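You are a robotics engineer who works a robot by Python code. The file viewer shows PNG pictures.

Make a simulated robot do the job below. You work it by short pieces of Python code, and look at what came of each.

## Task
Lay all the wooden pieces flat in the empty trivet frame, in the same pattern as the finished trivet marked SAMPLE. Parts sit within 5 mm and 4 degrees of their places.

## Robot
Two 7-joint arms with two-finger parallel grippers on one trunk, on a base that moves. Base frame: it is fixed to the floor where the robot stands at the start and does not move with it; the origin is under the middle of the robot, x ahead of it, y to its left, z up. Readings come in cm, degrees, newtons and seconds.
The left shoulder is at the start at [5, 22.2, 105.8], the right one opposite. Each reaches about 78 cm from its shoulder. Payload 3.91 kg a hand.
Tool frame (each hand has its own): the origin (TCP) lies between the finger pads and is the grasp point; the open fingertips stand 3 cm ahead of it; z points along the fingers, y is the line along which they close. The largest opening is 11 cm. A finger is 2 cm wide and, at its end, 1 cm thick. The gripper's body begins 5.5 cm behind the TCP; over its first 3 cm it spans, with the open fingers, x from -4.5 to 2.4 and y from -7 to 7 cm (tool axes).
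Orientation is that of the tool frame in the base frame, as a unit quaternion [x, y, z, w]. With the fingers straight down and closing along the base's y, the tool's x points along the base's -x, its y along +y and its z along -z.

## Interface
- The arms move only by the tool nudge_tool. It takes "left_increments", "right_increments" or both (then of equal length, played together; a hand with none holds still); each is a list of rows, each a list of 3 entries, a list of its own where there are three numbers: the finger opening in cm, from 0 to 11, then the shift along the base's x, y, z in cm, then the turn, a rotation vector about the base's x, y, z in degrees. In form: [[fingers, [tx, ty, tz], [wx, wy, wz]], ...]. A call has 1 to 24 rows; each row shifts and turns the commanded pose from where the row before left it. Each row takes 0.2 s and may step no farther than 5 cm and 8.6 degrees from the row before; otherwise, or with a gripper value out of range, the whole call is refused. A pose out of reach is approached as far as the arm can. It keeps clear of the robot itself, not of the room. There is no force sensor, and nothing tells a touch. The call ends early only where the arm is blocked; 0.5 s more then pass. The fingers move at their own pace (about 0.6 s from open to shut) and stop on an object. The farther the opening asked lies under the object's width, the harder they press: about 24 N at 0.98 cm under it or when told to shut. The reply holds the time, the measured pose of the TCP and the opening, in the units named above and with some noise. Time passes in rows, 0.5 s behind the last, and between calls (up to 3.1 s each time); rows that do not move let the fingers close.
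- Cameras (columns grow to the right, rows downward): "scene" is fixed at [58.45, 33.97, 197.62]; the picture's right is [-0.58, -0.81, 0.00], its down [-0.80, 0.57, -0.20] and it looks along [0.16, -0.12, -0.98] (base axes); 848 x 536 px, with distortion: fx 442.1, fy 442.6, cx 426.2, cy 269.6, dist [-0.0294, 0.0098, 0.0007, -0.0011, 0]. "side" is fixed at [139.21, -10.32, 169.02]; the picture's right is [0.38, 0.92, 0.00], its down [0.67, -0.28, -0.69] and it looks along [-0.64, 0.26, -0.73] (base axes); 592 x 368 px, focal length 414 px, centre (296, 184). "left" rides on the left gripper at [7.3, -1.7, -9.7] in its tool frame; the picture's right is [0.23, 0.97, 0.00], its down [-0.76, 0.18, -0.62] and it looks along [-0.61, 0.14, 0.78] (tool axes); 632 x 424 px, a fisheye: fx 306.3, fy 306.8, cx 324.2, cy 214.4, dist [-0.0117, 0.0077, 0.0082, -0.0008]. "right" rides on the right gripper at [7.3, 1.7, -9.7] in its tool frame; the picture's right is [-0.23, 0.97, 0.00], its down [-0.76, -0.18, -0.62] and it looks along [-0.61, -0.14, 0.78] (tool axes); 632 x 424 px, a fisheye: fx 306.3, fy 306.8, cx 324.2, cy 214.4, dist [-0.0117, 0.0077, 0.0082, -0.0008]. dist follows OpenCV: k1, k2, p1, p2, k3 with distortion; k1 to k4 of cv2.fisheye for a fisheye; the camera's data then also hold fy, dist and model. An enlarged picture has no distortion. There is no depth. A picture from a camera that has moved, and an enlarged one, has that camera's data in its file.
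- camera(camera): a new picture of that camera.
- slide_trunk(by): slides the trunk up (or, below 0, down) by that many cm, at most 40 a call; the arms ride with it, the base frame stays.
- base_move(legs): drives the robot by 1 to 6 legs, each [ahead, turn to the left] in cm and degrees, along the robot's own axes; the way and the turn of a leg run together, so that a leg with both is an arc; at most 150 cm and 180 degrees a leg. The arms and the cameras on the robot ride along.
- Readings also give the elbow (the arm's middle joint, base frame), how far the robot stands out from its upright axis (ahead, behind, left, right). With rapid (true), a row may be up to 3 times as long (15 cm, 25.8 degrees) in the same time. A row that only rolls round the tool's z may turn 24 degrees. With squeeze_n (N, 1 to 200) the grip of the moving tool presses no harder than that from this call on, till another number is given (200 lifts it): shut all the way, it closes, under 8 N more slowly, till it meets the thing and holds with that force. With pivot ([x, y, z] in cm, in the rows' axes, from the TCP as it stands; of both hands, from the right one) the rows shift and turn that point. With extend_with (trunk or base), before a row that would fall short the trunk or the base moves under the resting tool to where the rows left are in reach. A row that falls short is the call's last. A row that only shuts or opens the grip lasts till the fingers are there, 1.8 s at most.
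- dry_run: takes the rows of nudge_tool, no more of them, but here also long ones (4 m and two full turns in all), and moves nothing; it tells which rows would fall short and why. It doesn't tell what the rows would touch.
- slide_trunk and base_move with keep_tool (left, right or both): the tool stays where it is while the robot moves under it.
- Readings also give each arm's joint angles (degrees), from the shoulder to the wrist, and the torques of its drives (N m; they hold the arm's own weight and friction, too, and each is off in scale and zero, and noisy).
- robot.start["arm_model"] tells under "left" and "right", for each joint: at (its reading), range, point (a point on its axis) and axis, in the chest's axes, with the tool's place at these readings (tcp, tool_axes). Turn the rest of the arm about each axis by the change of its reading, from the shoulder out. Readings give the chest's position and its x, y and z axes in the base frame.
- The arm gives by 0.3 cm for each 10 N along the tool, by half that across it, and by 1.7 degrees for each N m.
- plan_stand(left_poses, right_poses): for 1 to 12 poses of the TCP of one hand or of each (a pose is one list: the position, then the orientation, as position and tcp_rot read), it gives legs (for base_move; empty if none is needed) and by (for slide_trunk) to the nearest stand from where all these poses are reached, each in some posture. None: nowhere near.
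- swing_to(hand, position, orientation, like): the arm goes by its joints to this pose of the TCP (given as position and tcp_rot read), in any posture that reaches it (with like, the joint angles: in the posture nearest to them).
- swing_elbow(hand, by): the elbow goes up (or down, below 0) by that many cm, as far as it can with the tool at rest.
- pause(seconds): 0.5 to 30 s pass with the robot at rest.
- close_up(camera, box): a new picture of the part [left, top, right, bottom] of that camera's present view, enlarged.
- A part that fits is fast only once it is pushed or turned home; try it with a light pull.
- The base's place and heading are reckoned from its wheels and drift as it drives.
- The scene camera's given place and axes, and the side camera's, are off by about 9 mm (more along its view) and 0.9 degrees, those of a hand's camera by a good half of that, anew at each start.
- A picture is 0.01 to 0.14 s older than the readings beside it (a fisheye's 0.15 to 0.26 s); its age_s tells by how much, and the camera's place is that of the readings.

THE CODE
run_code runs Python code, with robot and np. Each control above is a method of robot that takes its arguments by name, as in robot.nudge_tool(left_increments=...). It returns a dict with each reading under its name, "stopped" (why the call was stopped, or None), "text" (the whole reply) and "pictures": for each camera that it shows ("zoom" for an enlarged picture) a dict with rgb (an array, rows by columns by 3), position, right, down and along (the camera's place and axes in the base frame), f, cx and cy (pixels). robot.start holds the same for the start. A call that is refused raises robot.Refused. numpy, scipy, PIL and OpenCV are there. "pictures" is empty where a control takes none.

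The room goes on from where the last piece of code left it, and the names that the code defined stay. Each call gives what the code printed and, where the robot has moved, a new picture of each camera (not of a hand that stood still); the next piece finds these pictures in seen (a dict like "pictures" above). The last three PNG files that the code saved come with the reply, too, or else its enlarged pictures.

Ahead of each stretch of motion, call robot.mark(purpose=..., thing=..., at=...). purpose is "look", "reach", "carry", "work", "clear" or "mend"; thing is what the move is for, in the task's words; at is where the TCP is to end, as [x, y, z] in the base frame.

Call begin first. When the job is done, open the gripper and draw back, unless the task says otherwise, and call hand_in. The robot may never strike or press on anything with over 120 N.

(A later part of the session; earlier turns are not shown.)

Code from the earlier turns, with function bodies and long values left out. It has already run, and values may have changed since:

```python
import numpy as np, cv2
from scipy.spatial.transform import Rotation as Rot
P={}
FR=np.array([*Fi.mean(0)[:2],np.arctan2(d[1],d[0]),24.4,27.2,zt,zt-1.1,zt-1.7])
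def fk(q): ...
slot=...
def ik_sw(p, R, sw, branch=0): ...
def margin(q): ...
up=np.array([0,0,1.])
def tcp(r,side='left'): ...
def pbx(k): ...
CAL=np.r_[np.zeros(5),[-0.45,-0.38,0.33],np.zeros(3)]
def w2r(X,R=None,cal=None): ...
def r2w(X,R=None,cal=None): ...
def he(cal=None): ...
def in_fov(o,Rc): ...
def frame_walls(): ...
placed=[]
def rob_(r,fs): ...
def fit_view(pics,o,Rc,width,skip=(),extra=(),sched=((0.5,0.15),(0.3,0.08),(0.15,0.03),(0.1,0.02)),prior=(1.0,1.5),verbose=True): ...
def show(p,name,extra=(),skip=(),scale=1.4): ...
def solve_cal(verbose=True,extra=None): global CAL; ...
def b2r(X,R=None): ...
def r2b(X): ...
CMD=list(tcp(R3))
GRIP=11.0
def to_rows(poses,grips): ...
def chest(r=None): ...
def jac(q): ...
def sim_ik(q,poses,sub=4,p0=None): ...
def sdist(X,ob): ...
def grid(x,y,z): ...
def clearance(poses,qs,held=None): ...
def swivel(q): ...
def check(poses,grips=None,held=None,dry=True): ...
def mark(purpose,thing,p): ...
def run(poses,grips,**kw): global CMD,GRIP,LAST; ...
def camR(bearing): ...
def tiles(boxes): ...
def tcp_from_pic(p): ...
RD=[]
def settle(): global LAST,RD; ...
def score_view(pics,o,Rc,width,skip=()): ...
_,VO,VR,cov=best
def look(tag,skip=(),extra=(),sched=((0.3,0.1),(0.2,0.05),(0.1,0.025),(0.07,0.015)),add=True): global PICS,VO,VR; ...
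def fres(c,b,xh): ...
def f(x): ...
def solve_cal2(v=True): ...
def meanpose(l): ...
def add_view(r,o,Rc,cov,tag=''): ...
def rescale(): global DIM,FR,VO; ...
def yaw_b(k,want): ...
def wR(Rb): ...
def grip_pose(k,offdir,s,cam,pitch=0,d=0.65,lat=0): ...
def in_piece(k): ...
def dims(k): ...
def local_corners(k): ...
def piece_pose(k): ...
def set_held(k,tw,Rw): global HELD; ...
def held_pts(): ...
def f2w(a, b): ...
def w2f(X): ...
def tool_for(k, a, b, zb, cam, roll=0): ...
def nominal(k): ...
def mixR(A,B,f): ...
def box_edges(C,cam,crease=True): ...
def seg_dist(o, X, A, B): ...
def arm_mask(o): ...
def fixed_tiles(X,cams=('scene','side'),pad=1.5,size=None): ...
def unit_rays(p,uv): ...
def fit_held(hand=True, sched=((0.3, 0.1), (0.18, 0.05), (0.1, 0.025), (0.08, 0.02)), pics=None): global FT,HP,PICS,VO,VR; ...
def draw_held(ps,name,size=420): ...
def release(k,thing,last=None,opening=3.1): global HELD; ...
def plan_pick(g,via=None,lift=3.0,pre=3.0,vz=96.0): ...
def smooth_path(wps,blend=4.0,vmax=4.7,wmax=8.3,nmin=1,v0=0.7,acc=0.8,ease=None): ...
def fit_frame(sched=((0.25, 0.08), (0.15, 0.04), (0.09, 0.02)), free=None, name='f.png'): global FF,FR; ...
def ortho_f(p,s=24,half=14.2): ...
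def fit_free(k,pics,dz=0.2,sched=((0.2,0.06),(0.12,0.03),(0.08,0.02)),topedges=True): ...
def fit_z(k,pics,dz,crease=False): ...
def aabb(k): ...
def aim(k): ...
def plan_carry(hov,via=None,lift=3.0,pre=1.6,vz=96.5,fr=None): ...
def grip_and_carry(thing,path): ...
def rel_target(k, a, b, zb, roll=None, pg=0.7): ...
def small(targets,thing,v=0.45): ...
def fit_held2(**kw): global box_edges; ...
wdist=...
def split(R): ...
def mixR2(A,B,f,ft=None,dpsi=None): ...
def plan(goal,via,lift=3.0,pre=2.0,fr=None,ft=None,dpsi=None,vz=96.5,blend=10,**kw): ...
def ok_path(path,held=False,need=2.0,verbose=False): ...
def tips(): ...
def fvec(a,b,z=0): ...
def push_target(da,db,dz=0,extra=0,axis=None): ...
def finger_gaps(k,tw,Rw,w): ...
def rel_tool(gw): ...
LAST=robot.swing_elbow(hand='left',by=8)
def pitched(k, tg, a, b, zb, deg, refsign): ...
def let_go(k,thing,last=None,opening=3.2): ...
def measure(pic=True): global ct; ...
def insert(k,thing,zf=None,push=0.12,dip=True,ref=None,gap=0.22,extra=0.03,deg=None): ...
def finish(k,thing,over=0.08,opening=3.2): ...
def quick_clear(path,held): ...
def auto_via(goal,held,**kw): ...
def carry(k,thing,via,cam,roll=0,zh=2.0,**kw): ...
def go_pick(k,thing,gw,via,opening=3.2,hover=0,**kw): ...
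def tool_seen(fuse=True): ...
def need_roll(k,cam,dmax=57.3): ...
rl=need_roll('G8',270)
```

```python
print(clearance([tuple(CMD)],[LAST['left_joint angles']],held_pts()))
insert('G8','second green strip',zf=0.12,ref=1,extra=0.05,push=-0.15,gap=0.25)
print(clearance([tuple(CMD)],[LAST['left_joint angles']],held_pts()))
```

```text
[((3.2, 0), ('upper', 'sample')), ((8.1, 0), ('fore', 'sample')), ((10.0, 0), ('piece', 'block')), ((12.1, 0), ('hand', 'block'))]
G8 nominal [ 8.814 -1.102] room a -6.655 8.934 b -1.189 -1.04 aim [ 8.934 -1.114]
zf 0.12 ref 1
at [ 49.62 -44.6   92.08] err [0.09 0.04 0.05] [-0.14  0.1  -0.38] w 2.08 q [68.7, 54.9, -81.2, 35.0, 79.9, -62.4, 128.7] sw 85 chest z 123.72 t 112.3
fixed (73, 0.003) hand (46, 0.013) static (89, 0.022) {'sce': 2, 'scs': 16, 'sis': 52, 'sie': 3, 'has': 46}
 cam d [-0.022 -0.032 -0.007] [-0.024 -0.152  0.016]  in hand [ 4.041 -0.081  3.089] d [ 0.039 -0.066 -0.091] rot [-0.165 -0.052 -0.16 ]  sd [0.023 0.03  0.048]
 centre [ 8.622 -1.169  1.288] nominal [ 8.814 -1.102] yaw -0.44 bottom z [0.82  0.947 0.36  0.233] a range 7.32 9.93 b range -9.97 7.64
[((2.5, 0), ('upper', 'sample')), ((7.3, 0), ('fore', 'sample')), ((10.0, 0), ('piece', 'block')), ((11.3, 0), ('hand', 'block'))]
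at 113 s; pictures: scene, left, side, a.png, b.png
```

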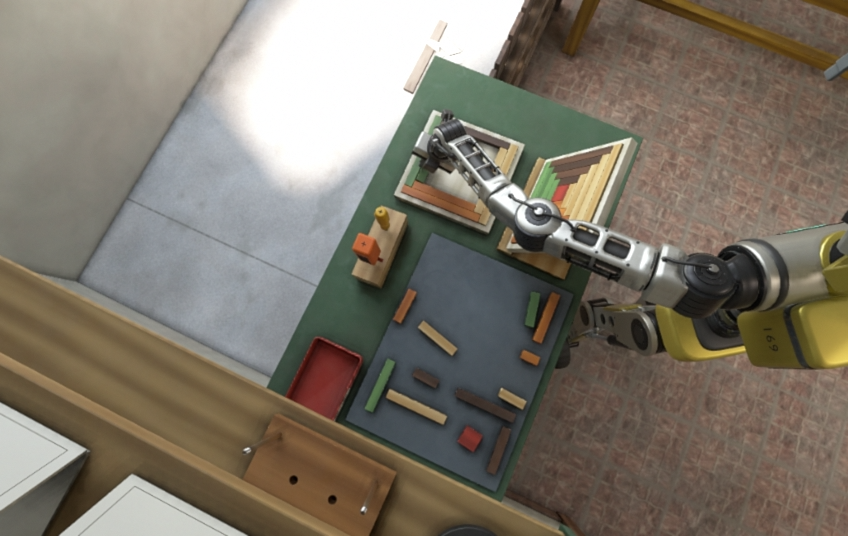

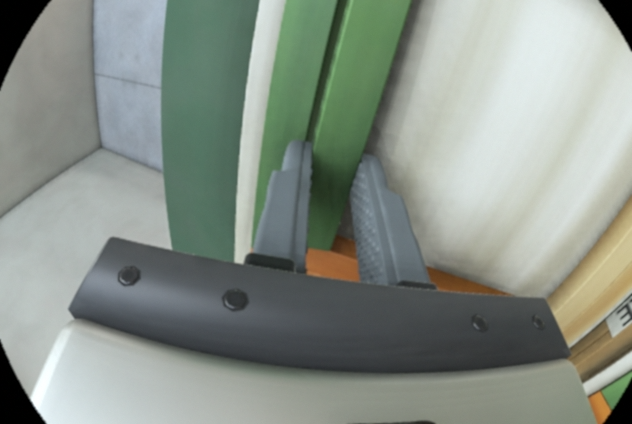

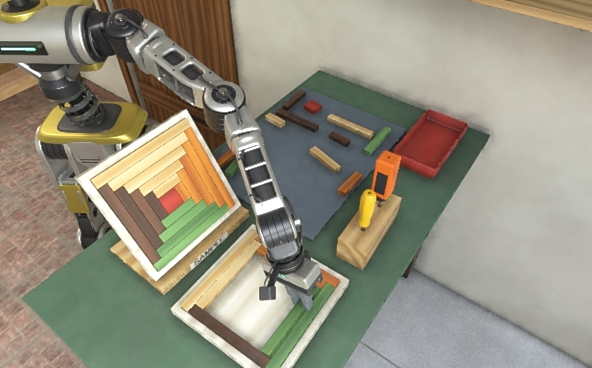

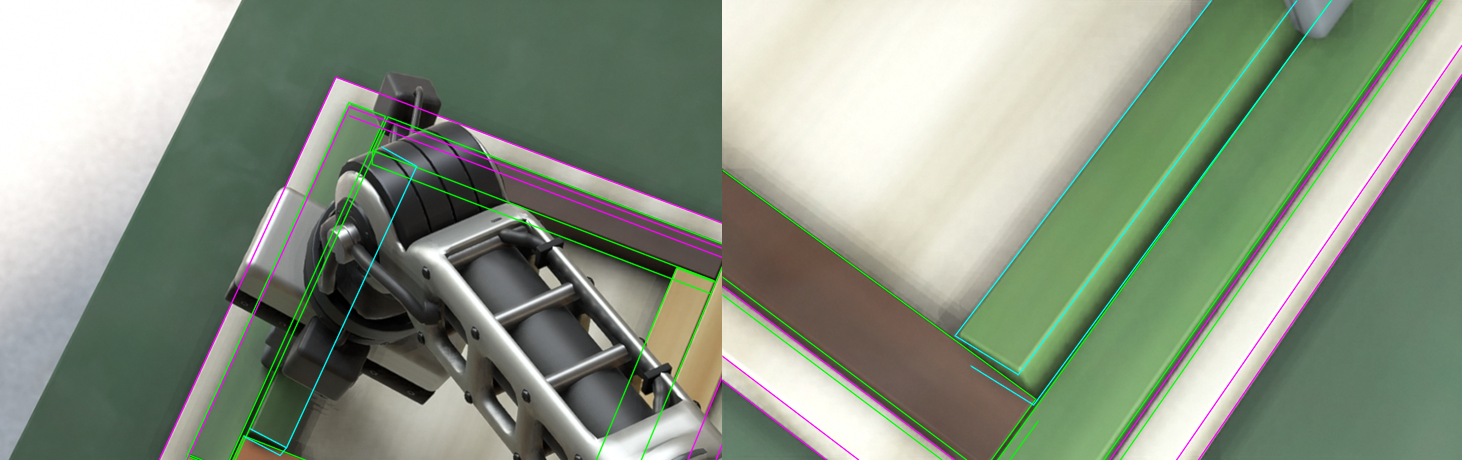

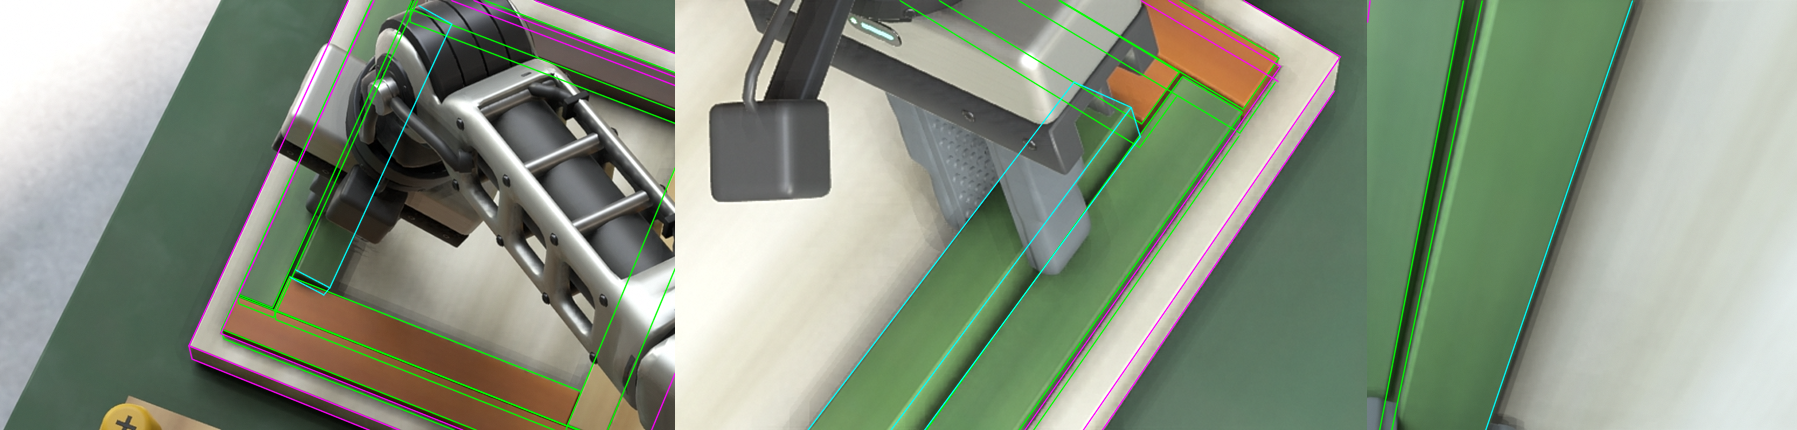

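```python
def lay_and_push(k,thing,extra_lean=2,over=0.08):
    t,out,lo,hi=aim(k); let_go(k,thing,opening=3.3); settle(); tp=tips(); il=0 if slot[k][2]=='v' else 1; sg=out[il]
    i=0 if sg*tp[0,il]<sg*tp[2,il] else 2; face=t[il]-sg*dims(k)[1]/2; d=sg*(face-tp[i,il])-0.1+over; print('tips',tp,'push',d)
    dz=float(np.clip(0.7-tp[i,2],-0.3,0.1)); dz=max(dz,1.65-tp[2-i,2]); ax=np.cross(up,-fvec(*out))
    t1=push_target(*(0.55*d*out),dz,extra_lean,ax); t2=push_target(*(d*out),dz,extra_lean,ax); print('wrist',wdist(t2))
    path=[(CMD[0]+(t1[0]-CMD[0])*0.5,mixR(CMD[1],t1[1],0.5)),t1,((t1[0]+t2[0])/2,t2[1]),t2]
    mark('work',thing,t2[0]); run(path,[3.3]*4); settle(); print(tips()[i]); fit_frame(free=[k])
lay_and_push('G8','second green strip')
```

```text
G8 nominal [ 8.814 -1.102] room a -6.655 8.934 b -1.189 -1.04 aim [ 8.934 -1.114]
G8 nominal [ 8.814 -1.102] room a -6.655 8.934 b -1.189 -1.04 aim [ 8.934 -1.114]
at [ 49.6  -44.51  92.08] err [0.03 0.11 0.05] [-0.04  0.04 -0.37] w 3.28 q [68.6, 55.3, -81.2, 35.6, 79.9, -62.4, 128.9] sw 84 chest z 123.72 t 113.4
tips [[ 7.     3.049  0.889]
 [ 6.134  3.061  0.642]
 [10.154  3.007  1.787]
 [11.02   2.995  2.033]] push 0.8351653367541663
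wrist 57.13803225302094
at [ 50.22 -44.51  91.92] err [-0.06  0.03  0.06] [-0.29  0.09 -0.32] w 3.29 q [68.3, 54.6, -81.3, 34.5, 78.8, -60.4, 129.1] sw 84 chest z 123.72 t 114.9
[7.721 3.005 0.715]
frame moved [0.011 0.002] 0.0
   G8 off [ 0.028 -0.069] yaw -0.73
at 115 s; pictures: scene, left, side, f.png
```

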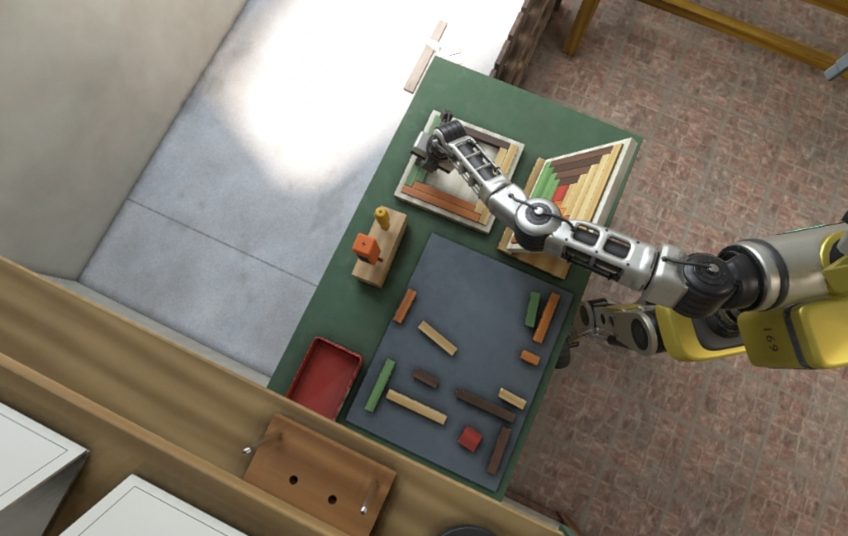

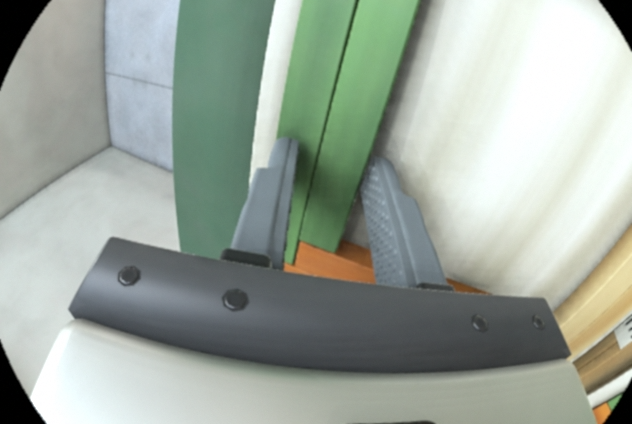

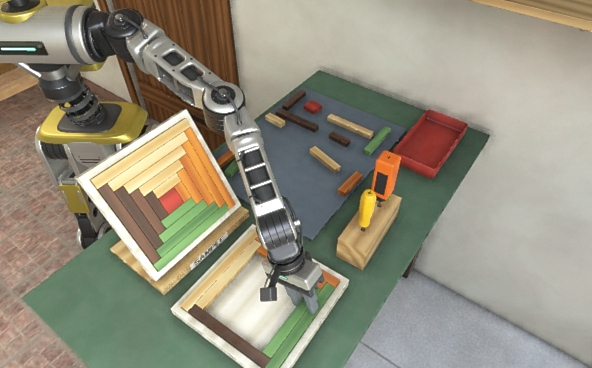

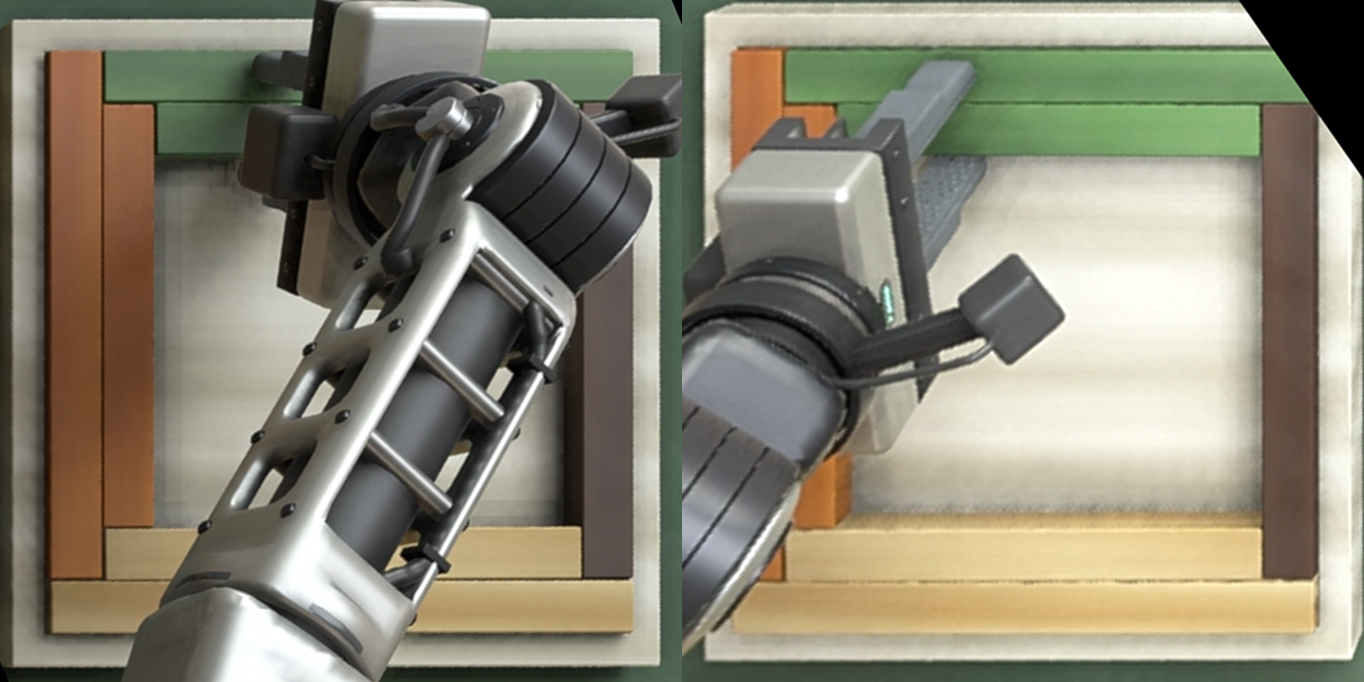

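```python
P['G8']=np.r_[f2w(8.89,-1.12),FR[2]+np.pi/2]
go_pick('B7','second brown strip',grip_pose('B7',180,2.3,1,d=0.62),[(38,-33,97),(27,-12,96.5)],lift=[-1.1,0,2.7],ft=[0.7,1])
```

```text
finger gaps [((2.42, 'B5'), 0.5), ((0.58, 'C3'), 0.5)] wrist 42.1
rows 19 q end [  66.  146. -131.   96.  116.  -37.  -16.] J2max 147.0 J4 40.0 104.0 J7 -16.0 135.0 sw [84, 78, 63, 53, 37] 34
 clear [((3.0, 0), ('upper', 'sample')), ((6.2, 4), ('hand', 'block')), ((6.3, 5), ('hand', 'yellow')), ((7.8, 0), ('fore', 'sample'))] low z [89.3, 91.0, 91.6, 92.4, 93.1, 93.5, 93.7, 93.6, 93.6, 93.4, 93.2, 92.9, 92.6, 92.1, 91.8, 91.5, 91.0, 89.3, 88.2]
  every row is in reach
at [ 9.22  5.58 91.26] err [-0.08  0.13  0.04] [-0.   -0.    0.02] w 3.28 q [61.1, 142.8, -133.1, 95.5, 124.8, -32.4, -21.3] sw 27 chest z 123.67 t 119.7
view n 156 med 0.0081 inl 0.83 d [-0.098  0.228 -0.014] [-0.104  0.045  0.053] sd [0.032 0.018 0.016 0.075 0.144 0.036]
cal t [ 0.654 -0.385 -0.462] psi -0.134 s -0.0025 he [-0.437 -0.389  0.376] [-0.396 -0.453 -0.054]
   B7 at [-0.021  0.069 -0.054 -0.03   0.004  0.032]
B7 tip along/lat/z [ 2.287 -0.24  -0.614] yaw 0.02 tilt [0.078 0.05 ]
[((2.43, 'B5'), 0.78), ((0.78, 'C3'), 0.3)]
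frame moved [-0.009 -0.002] 0.01
   C11 off [-0.013 -0.051] yaw 0.01
   O10 off [ 0.04  -0.011] yaw 0.14
   G10 off [ 0.052 -0.033] yaw 0.07
   B9 off [ 0.013 -0.055] yaw -0.04
   C9 off [-0.034 -0.029] yaw 0.19
   O8 off [-0.036  0.09 ] yaw 0.02
   G8 off [0.105 0.002] yaw -0.18
at 120 s; pictures: scene, left, side, f.png
```

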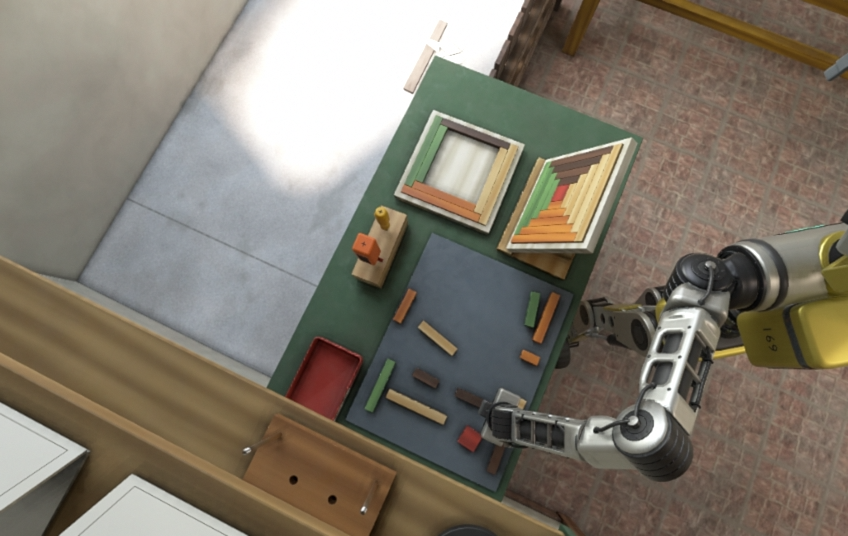

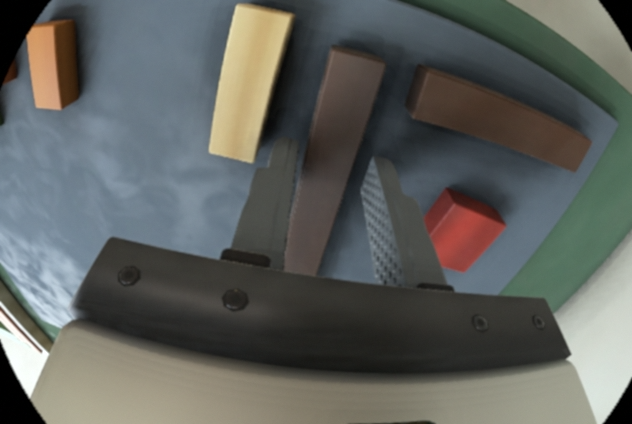

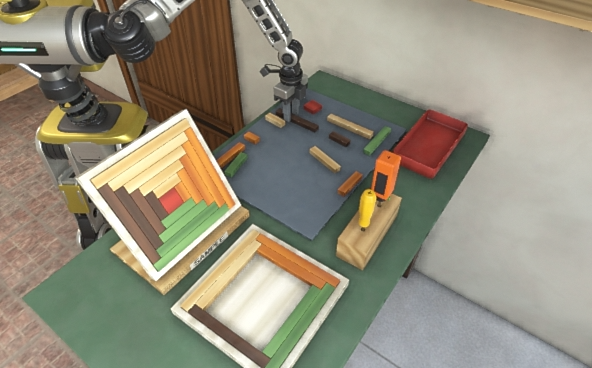

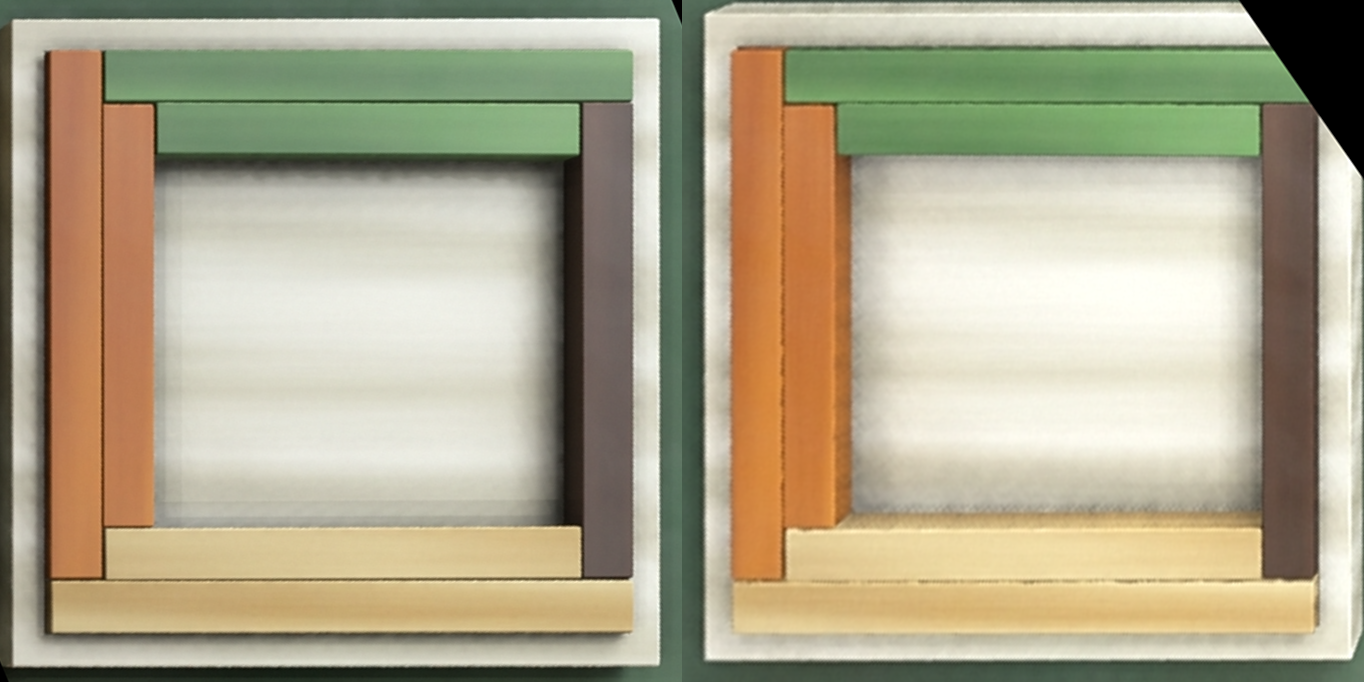

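```python
set_held('B7',*tool_seen()); t,out,lo,hi=aim('B7'); hov=w2r(*tool_for('B7',*(t-0.3*out),2.0,180)); fin=w2r(*tool_for('B7',*t,0.7,180)); print(wdist(hov),wdist(fin))
for via in ([(30,-15,97),(34,-38,97)],[(30,0,97),(35,-38,97)],[(22,-12,96),(34,-33,96)],[(36,2,96),(36,-38,96)]):
    path=plan(hov,via,pre=1.6); ok_path(path+[fin],True,verbose=via[0][1]==-15)
```

```text
B7 nominal [ 0.    -8.814] room a -0.047 0.123 b -8.908 6.743 aim [ 0.038 -8.908]
56.687478032430626 57.11097734441869
rows 21 q end [ 62.  38. -43.  35.  54. -87.  45.] J2max 145.0 J4 35.0 104.0 J7 -21.0 58.0 sw [28, 27, 39, 80, 119, 123] 123
 clear [((-0.7, 20), ('upper', 'sample')), ((3.5, 20), ('fore', 'sample')), ((4.2, 11), ('piece', 'block')), ((5.6, 11), ('piece', 'stand'))] low z [88.6, 90.4, 90.8, 91.2, 91.7, 92.1, 92.5, 92.8, 93.0, 93.1, 93.2, 93.1, 93.0, 92.8, 92.5, 92.1, 91.8, 91.6, 90.9, 89.8, 88.5]
[[  59.  144. -131.   97.  125.  -33.  -21.]
 [  56.  145. -127.   99.  126.  -35.  -20.]
 [  52.  142. -123.  102.  126.  -33.  -14.]
 [  47.  137. -117.  104.  126.  -33.   -7.]
 [  41.  133. -109.  104.  126.  -33.    0.]
 [  37.  129. -101.  103.  125.  -35.    7.]
 [  33.  126.  -92.  101.  124.  -38.   13.]
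 [  29.  122.  -83.  100.  122.  -41.   21.]
 [  25.  118.  -74.   98.  118.  -45.   29.]
 [  21.  114.  -64.   97.  113.  -49.   37.]
 [  18.  109.  -54.   97.  107.  -55.   45.]
 [  16.  101.  -43.   94.  100.  -63.   53.]
 [  19.   89.  -33.   90.   89.  -76.   57.]
 [  28.   75.  -31.   84.   77.  -87.   58.]
 [  39.   65.  -33.   76.   69.  -93.   57.]
 [  47.   57.  -36.   67.   64.  -95.   55.]
 [  54.   50.  -39.   57.   59.  -95.   52.]
 [  59.   44.  -41.   48.   57.  -93.   49.]
 [  62.   40.  -42.   40.   55.  -91.   47.]
 [  62.   39.  -42.   38.   55.  -89.   46.]
 [  62.   38.  -43.   35.   54.  -87.   45.]]
  every row is in reach
rows 22 q end [ 64.  39. -51.  35.  61. -85.  46.] J2max 145.0 J4 35.0 98.0 J7 -21.0 57.0 sw [28, 33, 42, 68, 107, 116] 116
 clear [((-0.1, 21), ('upper', 'sample')), ((3.0, 12), ('piece', 'block')), ((4.2, 21), ('fore', 'sample')), ((5.4, 9), ('piece', 'orange'))] low z [88.6, 90.5, 91.0, 91.6, 92.1, 92.7, 93.0, 93.1, 93.2, 93.2, 93.2, 93.2, 93.1, 93.0, 92.8, 92.5, 92.1, 91.8, 91.6, 90.9, 89.8, 88.5]
  every row is in reach
rows 21 q end [ 61.  37. -39.  35.  51. -88.  44.] J2max 145.0 J4 35.0 110.0 J7 -21.0 56.0 sw [28, 24, 34, 85, 122, 127] 127
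 clear [((-1.1, 16), ('upper', 'sample')), ((3.2, 20), ('fore', 'sample')), ((4.3, 11), ('piece', 'block')), ((4.4, 10), ('piece', 'stand'))] low z [88.6, 90.4, 90.7, 91.1, 91.5, 91.8, 92.0, 92.1, 92.1, 92.2, 92.1, 92.1, 92.0, 91.9, 91.8, 91.7, 91.6, 91.5, 90.9, 89.8, 88.5]
  every row is in reach
rows 23 q end [ 68.  41. -64.  35.  72. -82.  48.] J2max 145.0 J4 35.0 97.0 J7 -21.0 56.0 sw [28, 34, 45, 64, 93, 105] 105
 clear [((0.8, 22), ('upper', 'sample')), ((1.1, 12), ('piece', 'block')), ((1.7, 10), ('piece', 'orange')), ((3.8, 11), ('piece', 'yellow'))] low z [88.6, 90.4, 90.7, 91.0, 91.3, 91.6, 91.9, 92.1, 92.1, 92.2, 92.2, 92.2, 92.2, 92.1, 92.1, 92.0, 91.9, 91.7, 91.6, 91.5, 90.9, 89.8, 88.5]
  every row is in reach
at 120 s; pictures: scene, side
```

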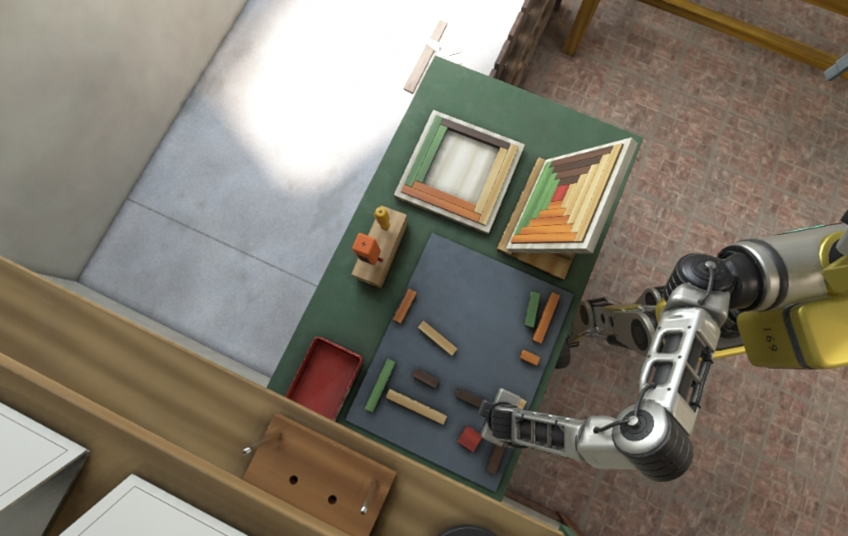

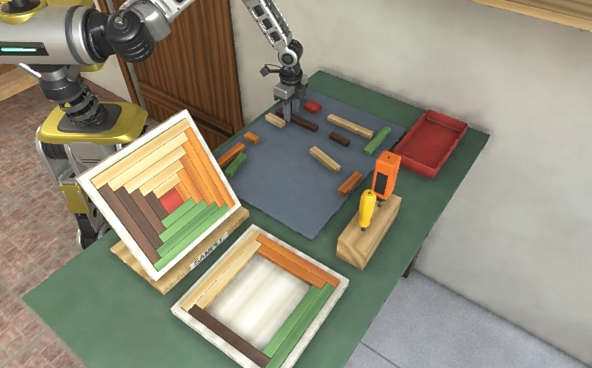

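```python
def like_for(pose_,sw,near):
    c,Rc=chest(); best=None
    for br in (0,1):
        q=ik_sw(Rc.inv().apply(pose_[0]-c),(Rc.inv()*pose_[1]).as_matrix(),sw,br)
        if q is not None and margin(q)>0 and (best is None or np.abs(q-near).sum()<np.abs(best-near).sum()): best=q
    return best
def joint_path(q0,q1,n=12):
    c,Rc=chest(); qs=[q0+(q1-q0)*f for f in np.linspace(0,1,n)]; ps=[]
    for q in qs:
        p,R,_,_=fk(q); ps.append((Rc.apply(p)+c,Rc*Rot.from_matrix(R)))
    return ps,qs
def sim_from(q,start,path): return sim_ik(q,path,p0=start)
lift=(CMD[0]+fvec(2.0,-1.0,5.5),CMD[1]); pl=smooth_path([tuple(CMD),(CMD[0]+2.5*up,CMD[1]),lift],blend=1.5)
q0=sim_ik(LAST['left_joint angles'],pl)[-1]
mid=(b2r([31,-21,98]),hov[1]); q1=like_for(mid,76,np.array([100,110,-120,90,85,-70,20.])); print(q0.round(0),q1.round(0))
ps,qs=joint_path(q0,q1); print(np.array([[*r2b(p)[0],np.degrees(np.arccos(-R.as_matrix()[2,2])),r2b(R.apply(held_pts())+p)[:,2].min()] for p,R in ps]).round(1)); print(clearance(ps,qs,held_pts()))
p2=smooth_path([mid,(b2r([34,-38,97]),hov[1]),(hov[0]+1.6*up,hov[1]),hov],blend=[10,1.3]); qs=sim_from(q1,mid,p2+[fin]); print([int(swivel(q)) for q in qs],clearance(p2+[fin],qs,held_pts()))
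```

```text
[  53.  146. -123.  100.  127.  -38.  -20.] [ 81. 114. -99.  98.  91. -73.  40.]
[[ 11.3   4.5  96.7   0.   92.9]
 [ 13.1   2.1  95.6   2.7  91.4]
 [ 14.8  -0.3  94.7   4.8  90.3]
 [ 16.6  -2.7  94.1   6.4  89.4]
 [ 18.4  -5.1  93.7   7.4  88.8]
 [ 20.2  -7.4  93.5   7.9  88.6]
 [ 22.   -9.8  93.6   7.8  88.7]
 [ 23.8 -12.1  94.    7.3  89.1]
 [ 25.6 -14.3  94.6   6.2  89.8]
 [ 27.4 -16.6  95.5   4.6  90.9]
 [ 29.2 -18.8  96.6   2.5  92.3]
 [ 31.  -21.   98.    0.1  94.2]]
[((6.2, 11), ('piece', 'block')), ((6.9, 11), ('piece', 'orange')), ((8.8, 11), ('piece', 'yellow')), ((9.4, 0), ('fore', 'shelf'))]
[76, 76, 77, 78, 79, 79, 79, 80, 80, 80, 80, 80, 79] [((3.0, 12), ('upper', 'sample')), ((4.3, 3), ('piece', 'block')), ((5.9, 3), ('piece', 'stand')), ((6.3, 3), ('piece', 'sample'))]
at 120 s; pictures: none, as the robot has not moved
```

```python
def elbow_z(q):
    c,Rc=chest(); return (Rc.apply(fk(q)[2][3])+c)[2]
def set_elbow(sw,thing,purpose='carry'):
    global LAST
    q=np.array(LAST['left_joint angles']); q1=like_for(tuple(CMD),sw,q+[20,0,-20,0,0,0,0]); by=elbow_z(q1)-elbow_z(q); print('elbow by',by.round(1),q1.round(0))
    mark(purpose,thing,CMD[0]); LAST=robot.swing_elbow(hand='left',by=float(round(by,1))); print(LAST['stopped'],LAST['left_joint angles'],int(swivel(LAST['left_joint angles'])),(tcp(LAST)[0]-CMD[0]).round(2))
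p0,R0=CMD; mid=(b2r([28,-10,96.5]),mixR2(R0,hov[1],0.5))
path=smooth_path([tuple(CMD),(p0+3.5*up,R0),mid],blend=1.8)
if ok_path(path,True):
    mark('reach','second brown strip',CMD[0]); run([tuple(CMD)],[1.0])
    mark('carry','second brown strip',mid[0]); run(path,[GRIP]*len(path))
    set_elbow(80,'second brown strip')
    path=smooth_path([tuple(CMD),(b2r([34,-36,97]),hov[1]),(hov[0]+1.6*up,hov[1]),hov],blend=[10,1.3])
    if ok_path(path+[fin],True,need=2.4):
        mark('carry','second brown strip',hov[0]); run(path,[GRIP]*len(path)); settle(); measure()
```

```text
rows 10 q end [ 35. 123. -91.  94. 125. -43.  11.] J2max 146.0 J4 94.0 102.0 J7 -21.0 11.0 sw [28, 28, 33] 34
 clear [((9.1, 9), ('piece', 'block')), ((9.4, 1), ('fore', 'shelf')), ((9.8, 9), ('piece', 'orange')), ((11.5, 0), ('upper', 'shelf'))] low z [88.5, 90.6, 91.1, 91.4, 91.8, 92.0, 92.3, 92.4, 92.6, 92.7]
  every row is in reach
at [ 9.23  5.61 91.24] err [-0.09  0.15  0.03] [-0.14  0.08  0.02] w 2.07 q [61.1, 142.8, -133.1, 95.5, 124.7, -32.4, -21.3] sw 27 chest z 123.67 t 120.7
at [28.24 -9.85 96.59] err [0.13 0.25 0.09] [0.07 0.22 0.17] w 2.07 q [32.5, 122.1, -90.4, 93.3, 127.2, -42.4, 10.0] sw 32 chest z 123.71 t 123.1
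elbow by -13.0 [  92.  128. -107.   94.   88.  -75.   22.]
None [91.0, 127.7, -106.4, 93.4, 88.3, -74.8, 22.0] 79 [-0.04  0.24 -0.02]
rows 15 q end [  81.   42. -106.   34.  105.  -72.   48.] J2max 127.0 J4 34.0 98.0 J7 24.0 59.0 sw [79, 80, 75, 72] 70
 clear [((3.6, 14), ('upper', 'sample')), ((4.3, 5), ('piece', 'block')), ((5.4, 5), ('piece', 'stand')), ((6.0, 5), ('piece', 'sample'))] low z [92.7, 92.7, 92.8, 92.9, 93.0, 93.0, 92.9, 92.7, 92.4, 92.1, 91.8, 91.6, 90.9, 89.8, 88.5]
  every row is in reach
at [ 40.14 -56.26  93.81] err [0.04 0.25 0.12] [-0.16  0.23  0.06] w 2.07 q [81.8, 43.5, -104.1, 36.4, 102.9, -73.8, 48.2] sw 72 chest z 123.71 t 128.4
fixed (218, 0.006) hand (37, 0.007) static (228, 0.007) {'scs': 104, 'sce': 20, 'sis': 87, 'sie': 7, 'has': 37}
 cam d [-0.02  -0.015 -0.035] [-0.152  0.016 -0.149]  in hand [-2.355 -0.04   3.094] d [-0.068 -0.04  -0.013] rot [-0.164  0.082  0.308]  sd [0.011 0.008 0.011]
 centre [ 0.199 -8.517  2.824] nominal [ 0.    -8.814] yaw -0.4 bottom z [2.16  2.037 2.038 2.161] a range -7.5 7.9 b range -9.65 -7.38
at 129 s; pictures: scene, left, side, a.png, b.png
```

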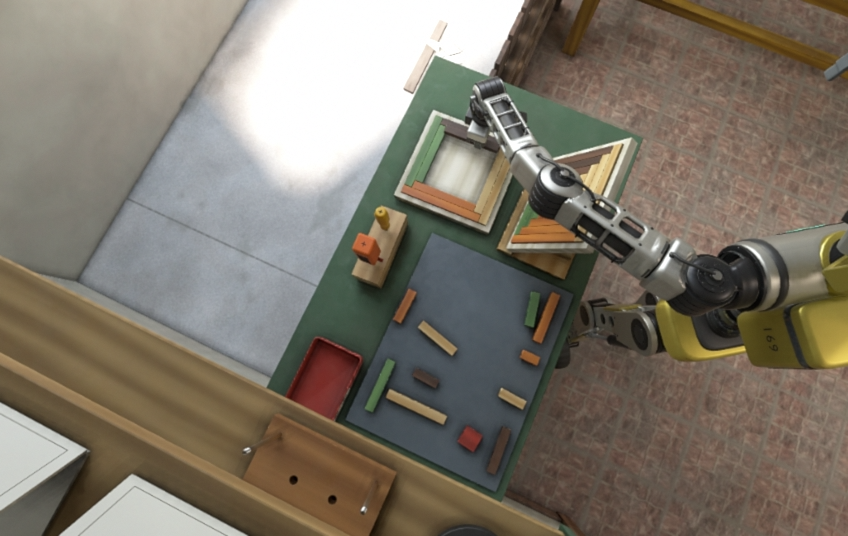

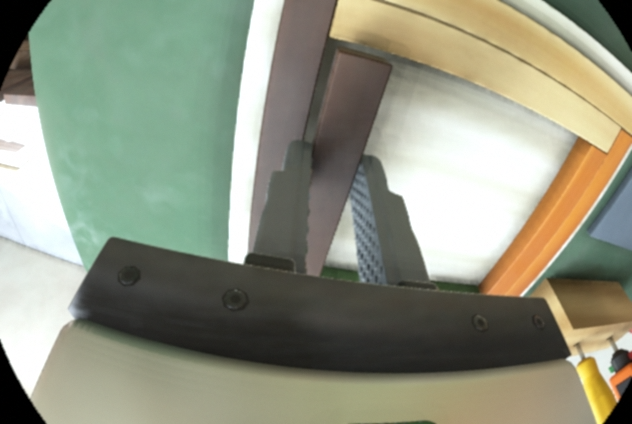

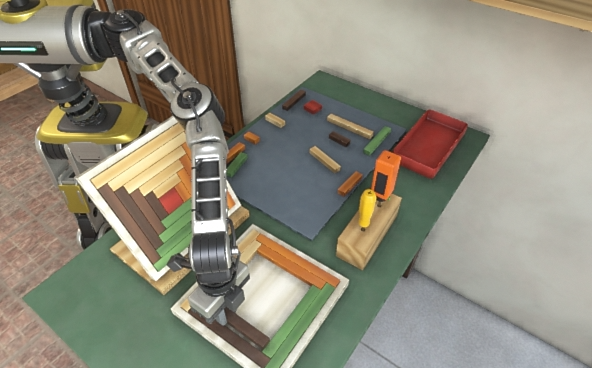

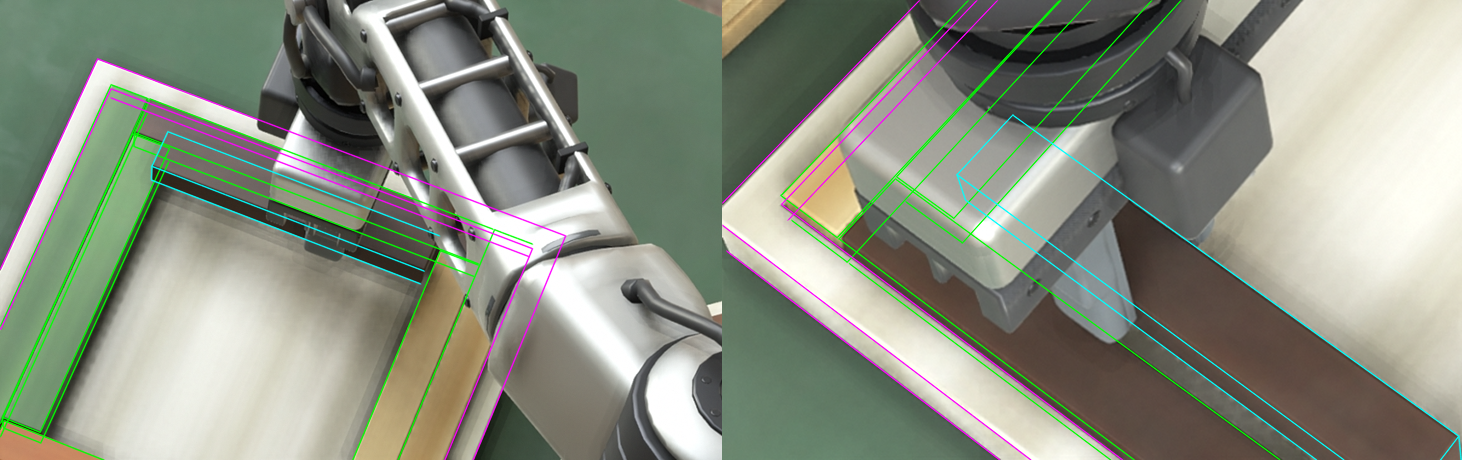

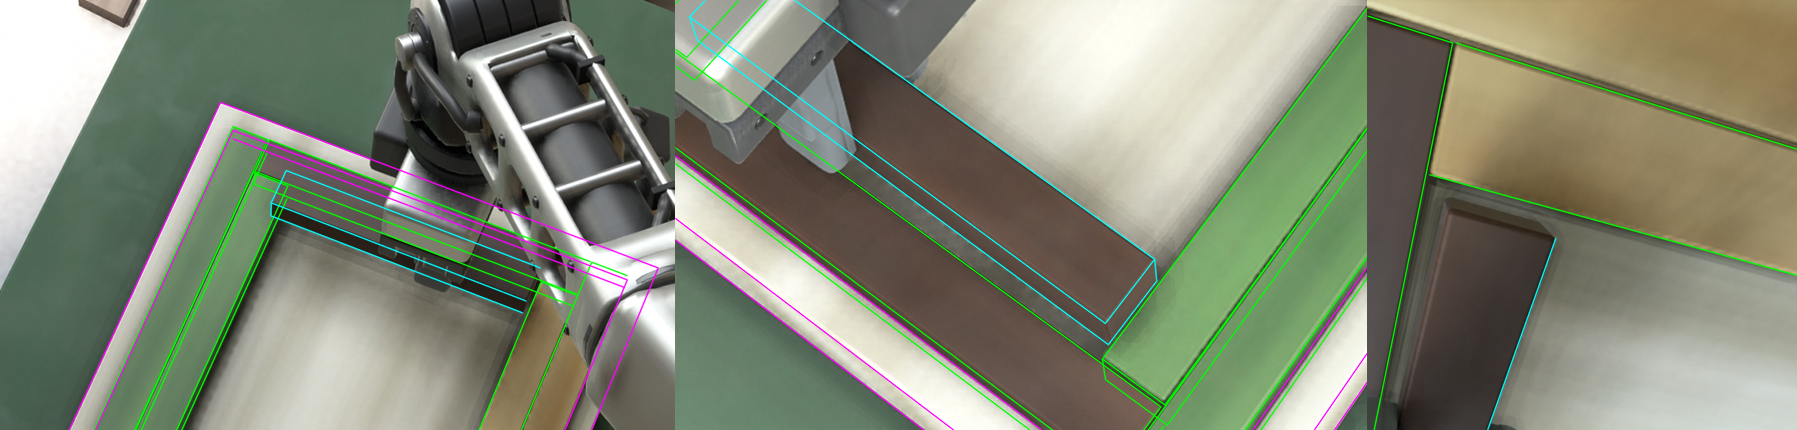

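```python
import inspect
names=[n for n,v in globals().items() if callable(v) and getattr(v,'__module__',None) in (None,'__main__',globals().get('__name__')) and not n.startswith('_')]
print(names)
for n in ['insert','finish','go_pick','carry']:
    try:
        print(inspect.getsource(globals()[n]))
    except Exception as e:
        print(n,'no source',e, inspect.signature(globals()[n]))
print(placed, GRIP)
print({k:np.round(v,2) for k,v in P.items()})
```

```text
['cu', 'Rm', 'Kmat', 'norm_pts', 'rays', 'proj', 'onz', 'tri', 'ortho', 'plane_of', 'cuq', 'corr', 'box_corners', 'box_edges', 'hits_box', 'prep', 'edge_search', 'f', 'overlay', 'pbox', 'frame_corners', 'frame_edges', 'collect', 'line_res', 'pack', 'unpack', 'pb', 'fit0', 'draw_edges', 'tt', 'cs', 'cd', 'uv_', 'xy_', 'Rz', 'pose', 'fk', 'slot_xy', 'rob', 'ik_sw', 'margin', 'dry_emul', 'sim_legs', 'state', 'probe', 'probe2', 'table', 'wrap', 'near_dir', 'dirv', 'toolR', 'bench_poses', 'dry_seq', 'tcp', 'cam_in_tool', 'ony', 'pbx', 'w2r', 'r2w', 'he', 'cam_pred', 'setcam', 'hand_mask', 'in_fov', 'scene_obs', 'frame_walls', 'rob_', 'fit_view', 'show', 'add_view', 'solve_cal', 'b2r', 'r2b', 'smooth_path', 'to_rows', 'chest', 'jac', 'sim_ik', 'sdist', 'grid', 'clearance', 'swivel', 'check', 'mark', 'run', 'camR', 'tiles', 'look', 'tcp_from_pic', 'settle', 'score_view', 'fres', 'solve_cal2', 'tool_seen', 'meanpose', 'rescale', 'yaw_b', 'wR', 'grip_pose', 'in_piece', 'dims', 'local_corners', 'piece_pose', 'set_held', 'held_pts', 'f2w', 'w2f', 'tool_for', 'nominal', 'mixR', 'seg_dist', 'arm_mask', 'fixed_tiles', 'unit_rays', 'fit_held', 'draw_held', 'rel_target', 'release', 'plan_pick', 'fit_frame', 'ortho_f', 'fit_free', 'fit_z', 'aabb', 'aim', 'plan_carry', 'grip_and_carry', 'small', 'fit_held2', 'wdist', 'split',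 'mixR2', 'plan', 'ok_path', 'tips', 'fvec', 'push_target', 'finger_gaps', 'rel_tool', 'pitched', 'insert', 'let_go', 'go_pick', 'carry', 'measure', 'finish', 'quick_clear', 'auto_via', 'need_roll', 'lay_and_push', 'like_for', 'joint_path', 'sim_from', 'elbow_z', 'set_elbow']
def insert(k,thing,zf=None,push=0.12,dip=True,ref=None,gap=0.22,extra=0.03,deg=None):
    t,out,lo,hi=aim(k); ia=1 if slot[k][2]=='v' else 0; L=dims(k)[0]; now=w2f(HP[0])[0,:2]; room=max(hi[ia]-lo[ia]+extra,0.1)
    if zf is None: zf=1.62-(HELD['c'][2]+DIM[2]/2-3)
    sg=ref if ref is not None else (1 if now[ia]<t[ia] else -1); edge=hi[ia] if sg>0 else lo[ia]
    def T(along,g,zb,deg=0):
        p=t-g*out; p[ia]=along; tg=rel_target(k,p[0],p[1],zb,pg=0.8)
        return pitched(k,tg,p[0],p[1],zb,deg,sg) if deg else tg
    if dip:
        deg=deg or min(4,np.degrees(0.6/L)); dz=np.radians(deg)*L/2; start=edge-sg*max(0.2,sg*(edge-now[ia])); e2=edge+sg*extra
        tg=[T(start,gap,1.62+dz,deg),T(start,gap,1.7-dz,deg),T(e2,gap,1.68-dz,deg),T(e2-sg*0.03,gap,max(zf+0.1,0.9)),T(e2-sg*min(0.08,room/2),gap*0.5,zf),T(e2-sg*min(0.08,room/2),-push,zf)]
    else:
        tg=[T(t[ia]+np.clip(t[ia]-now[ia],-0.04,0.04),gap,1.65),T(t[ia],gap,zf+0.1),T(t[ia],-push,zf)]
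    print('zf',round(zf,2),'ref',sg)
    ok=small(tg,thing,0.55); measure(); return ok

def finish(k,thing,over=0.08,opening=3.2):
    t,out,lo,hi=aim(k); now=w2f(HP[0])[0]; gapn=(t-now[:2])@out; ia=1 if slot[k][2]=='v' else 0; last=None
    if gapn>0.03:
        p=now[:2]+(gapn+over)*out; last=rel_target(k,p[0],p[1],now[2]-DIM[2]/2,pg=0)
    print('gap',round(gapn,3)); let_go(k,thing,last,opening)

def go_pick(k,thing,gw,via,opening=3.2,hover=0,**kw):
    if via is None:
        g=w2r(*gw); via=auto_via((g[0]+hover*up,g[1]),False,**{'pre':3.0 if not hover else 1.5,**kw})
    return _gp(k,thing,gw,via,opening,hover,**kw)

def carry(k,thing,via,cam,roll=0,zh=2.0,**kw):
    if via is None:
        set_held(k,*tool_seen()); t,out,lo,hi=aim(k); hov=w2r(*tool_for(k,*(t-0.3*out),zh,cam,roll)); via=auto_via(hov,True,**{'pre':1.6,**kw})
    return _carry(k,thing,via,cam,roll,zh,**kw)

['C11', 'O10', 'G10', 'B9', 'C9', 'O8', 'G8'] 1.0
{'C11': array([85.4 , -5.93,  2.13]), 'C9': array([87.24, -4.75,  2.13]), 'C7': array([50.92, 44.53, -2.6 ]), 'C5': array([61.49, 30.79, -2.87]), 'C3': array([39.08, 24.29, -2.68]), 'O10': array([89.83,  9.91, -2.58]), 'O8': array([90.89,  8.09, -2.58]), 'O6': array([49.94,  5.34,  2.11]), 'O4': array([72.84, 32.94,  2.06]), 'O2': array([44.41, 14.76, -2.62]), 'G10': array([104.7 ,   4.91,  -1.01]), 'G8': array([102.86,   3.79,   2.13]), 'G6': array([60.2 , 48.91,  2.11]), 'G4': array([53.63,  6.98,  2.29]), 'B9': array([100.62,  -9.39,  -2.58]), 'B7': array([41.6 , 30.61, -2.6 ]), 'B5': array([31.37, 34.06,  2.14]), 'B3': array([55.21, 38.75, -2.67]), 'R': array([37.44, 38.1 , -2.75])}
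at 129 s; pictures: none, as the robot has not moved
```

```python
insert('B7','second brown strip',ref=-1,extra=0.05,push=0.03)
```

```text
B7 nominal [ 0.    -8.814] room a -0.047 0.123 b -8.908 6.743 aim [ 0.038 -8.908]
zf 0.8 ref -1
at [ 39.87 -56.69  92.45] err [-0.01  0.23  0.08] [ 0.21  0.23 -0.08] w 2.07 q [80.3, 42.4, -103.9, 36.0, 102.2, -72.4, 49.4] sw 72 chest z 123.71 t 130.2
Traceback (most recent call last):
  File "code53", line 25, in fit_held2
    try: ct,dr,cov=fit_held(**kw)
                   ~~~~~~~~^^^^^^
  File "code45", line 62, in fit_held
    a,b,uv,K=scene_obs(q,rcm,lambda X:hm(X)&fm(X)&pm(X),skip=(k,))
             ~~~~~~~~~^^^^^^^^^^^^^^^^^^^^^^^^^^^^^^^^^^^^^^^^^^^^
  File "code35", line 34, in scene_obs
    bx={k:pbx(k) for k in names if k not in skip}; A=[];B=[];UV=[];K=[]
          ~~~^^^
  File "code35", line 4, in pbx
    def pbx(k): return pbox(k,P[k],DIM[0],DIM[1],PZ[k],DIM[2])
                              ~^^^
KeyError: 'cu'
at 131 s; pictures: scene, left, side, 697_zoom.png, 698_zoom.png, 699_zoom.png
```

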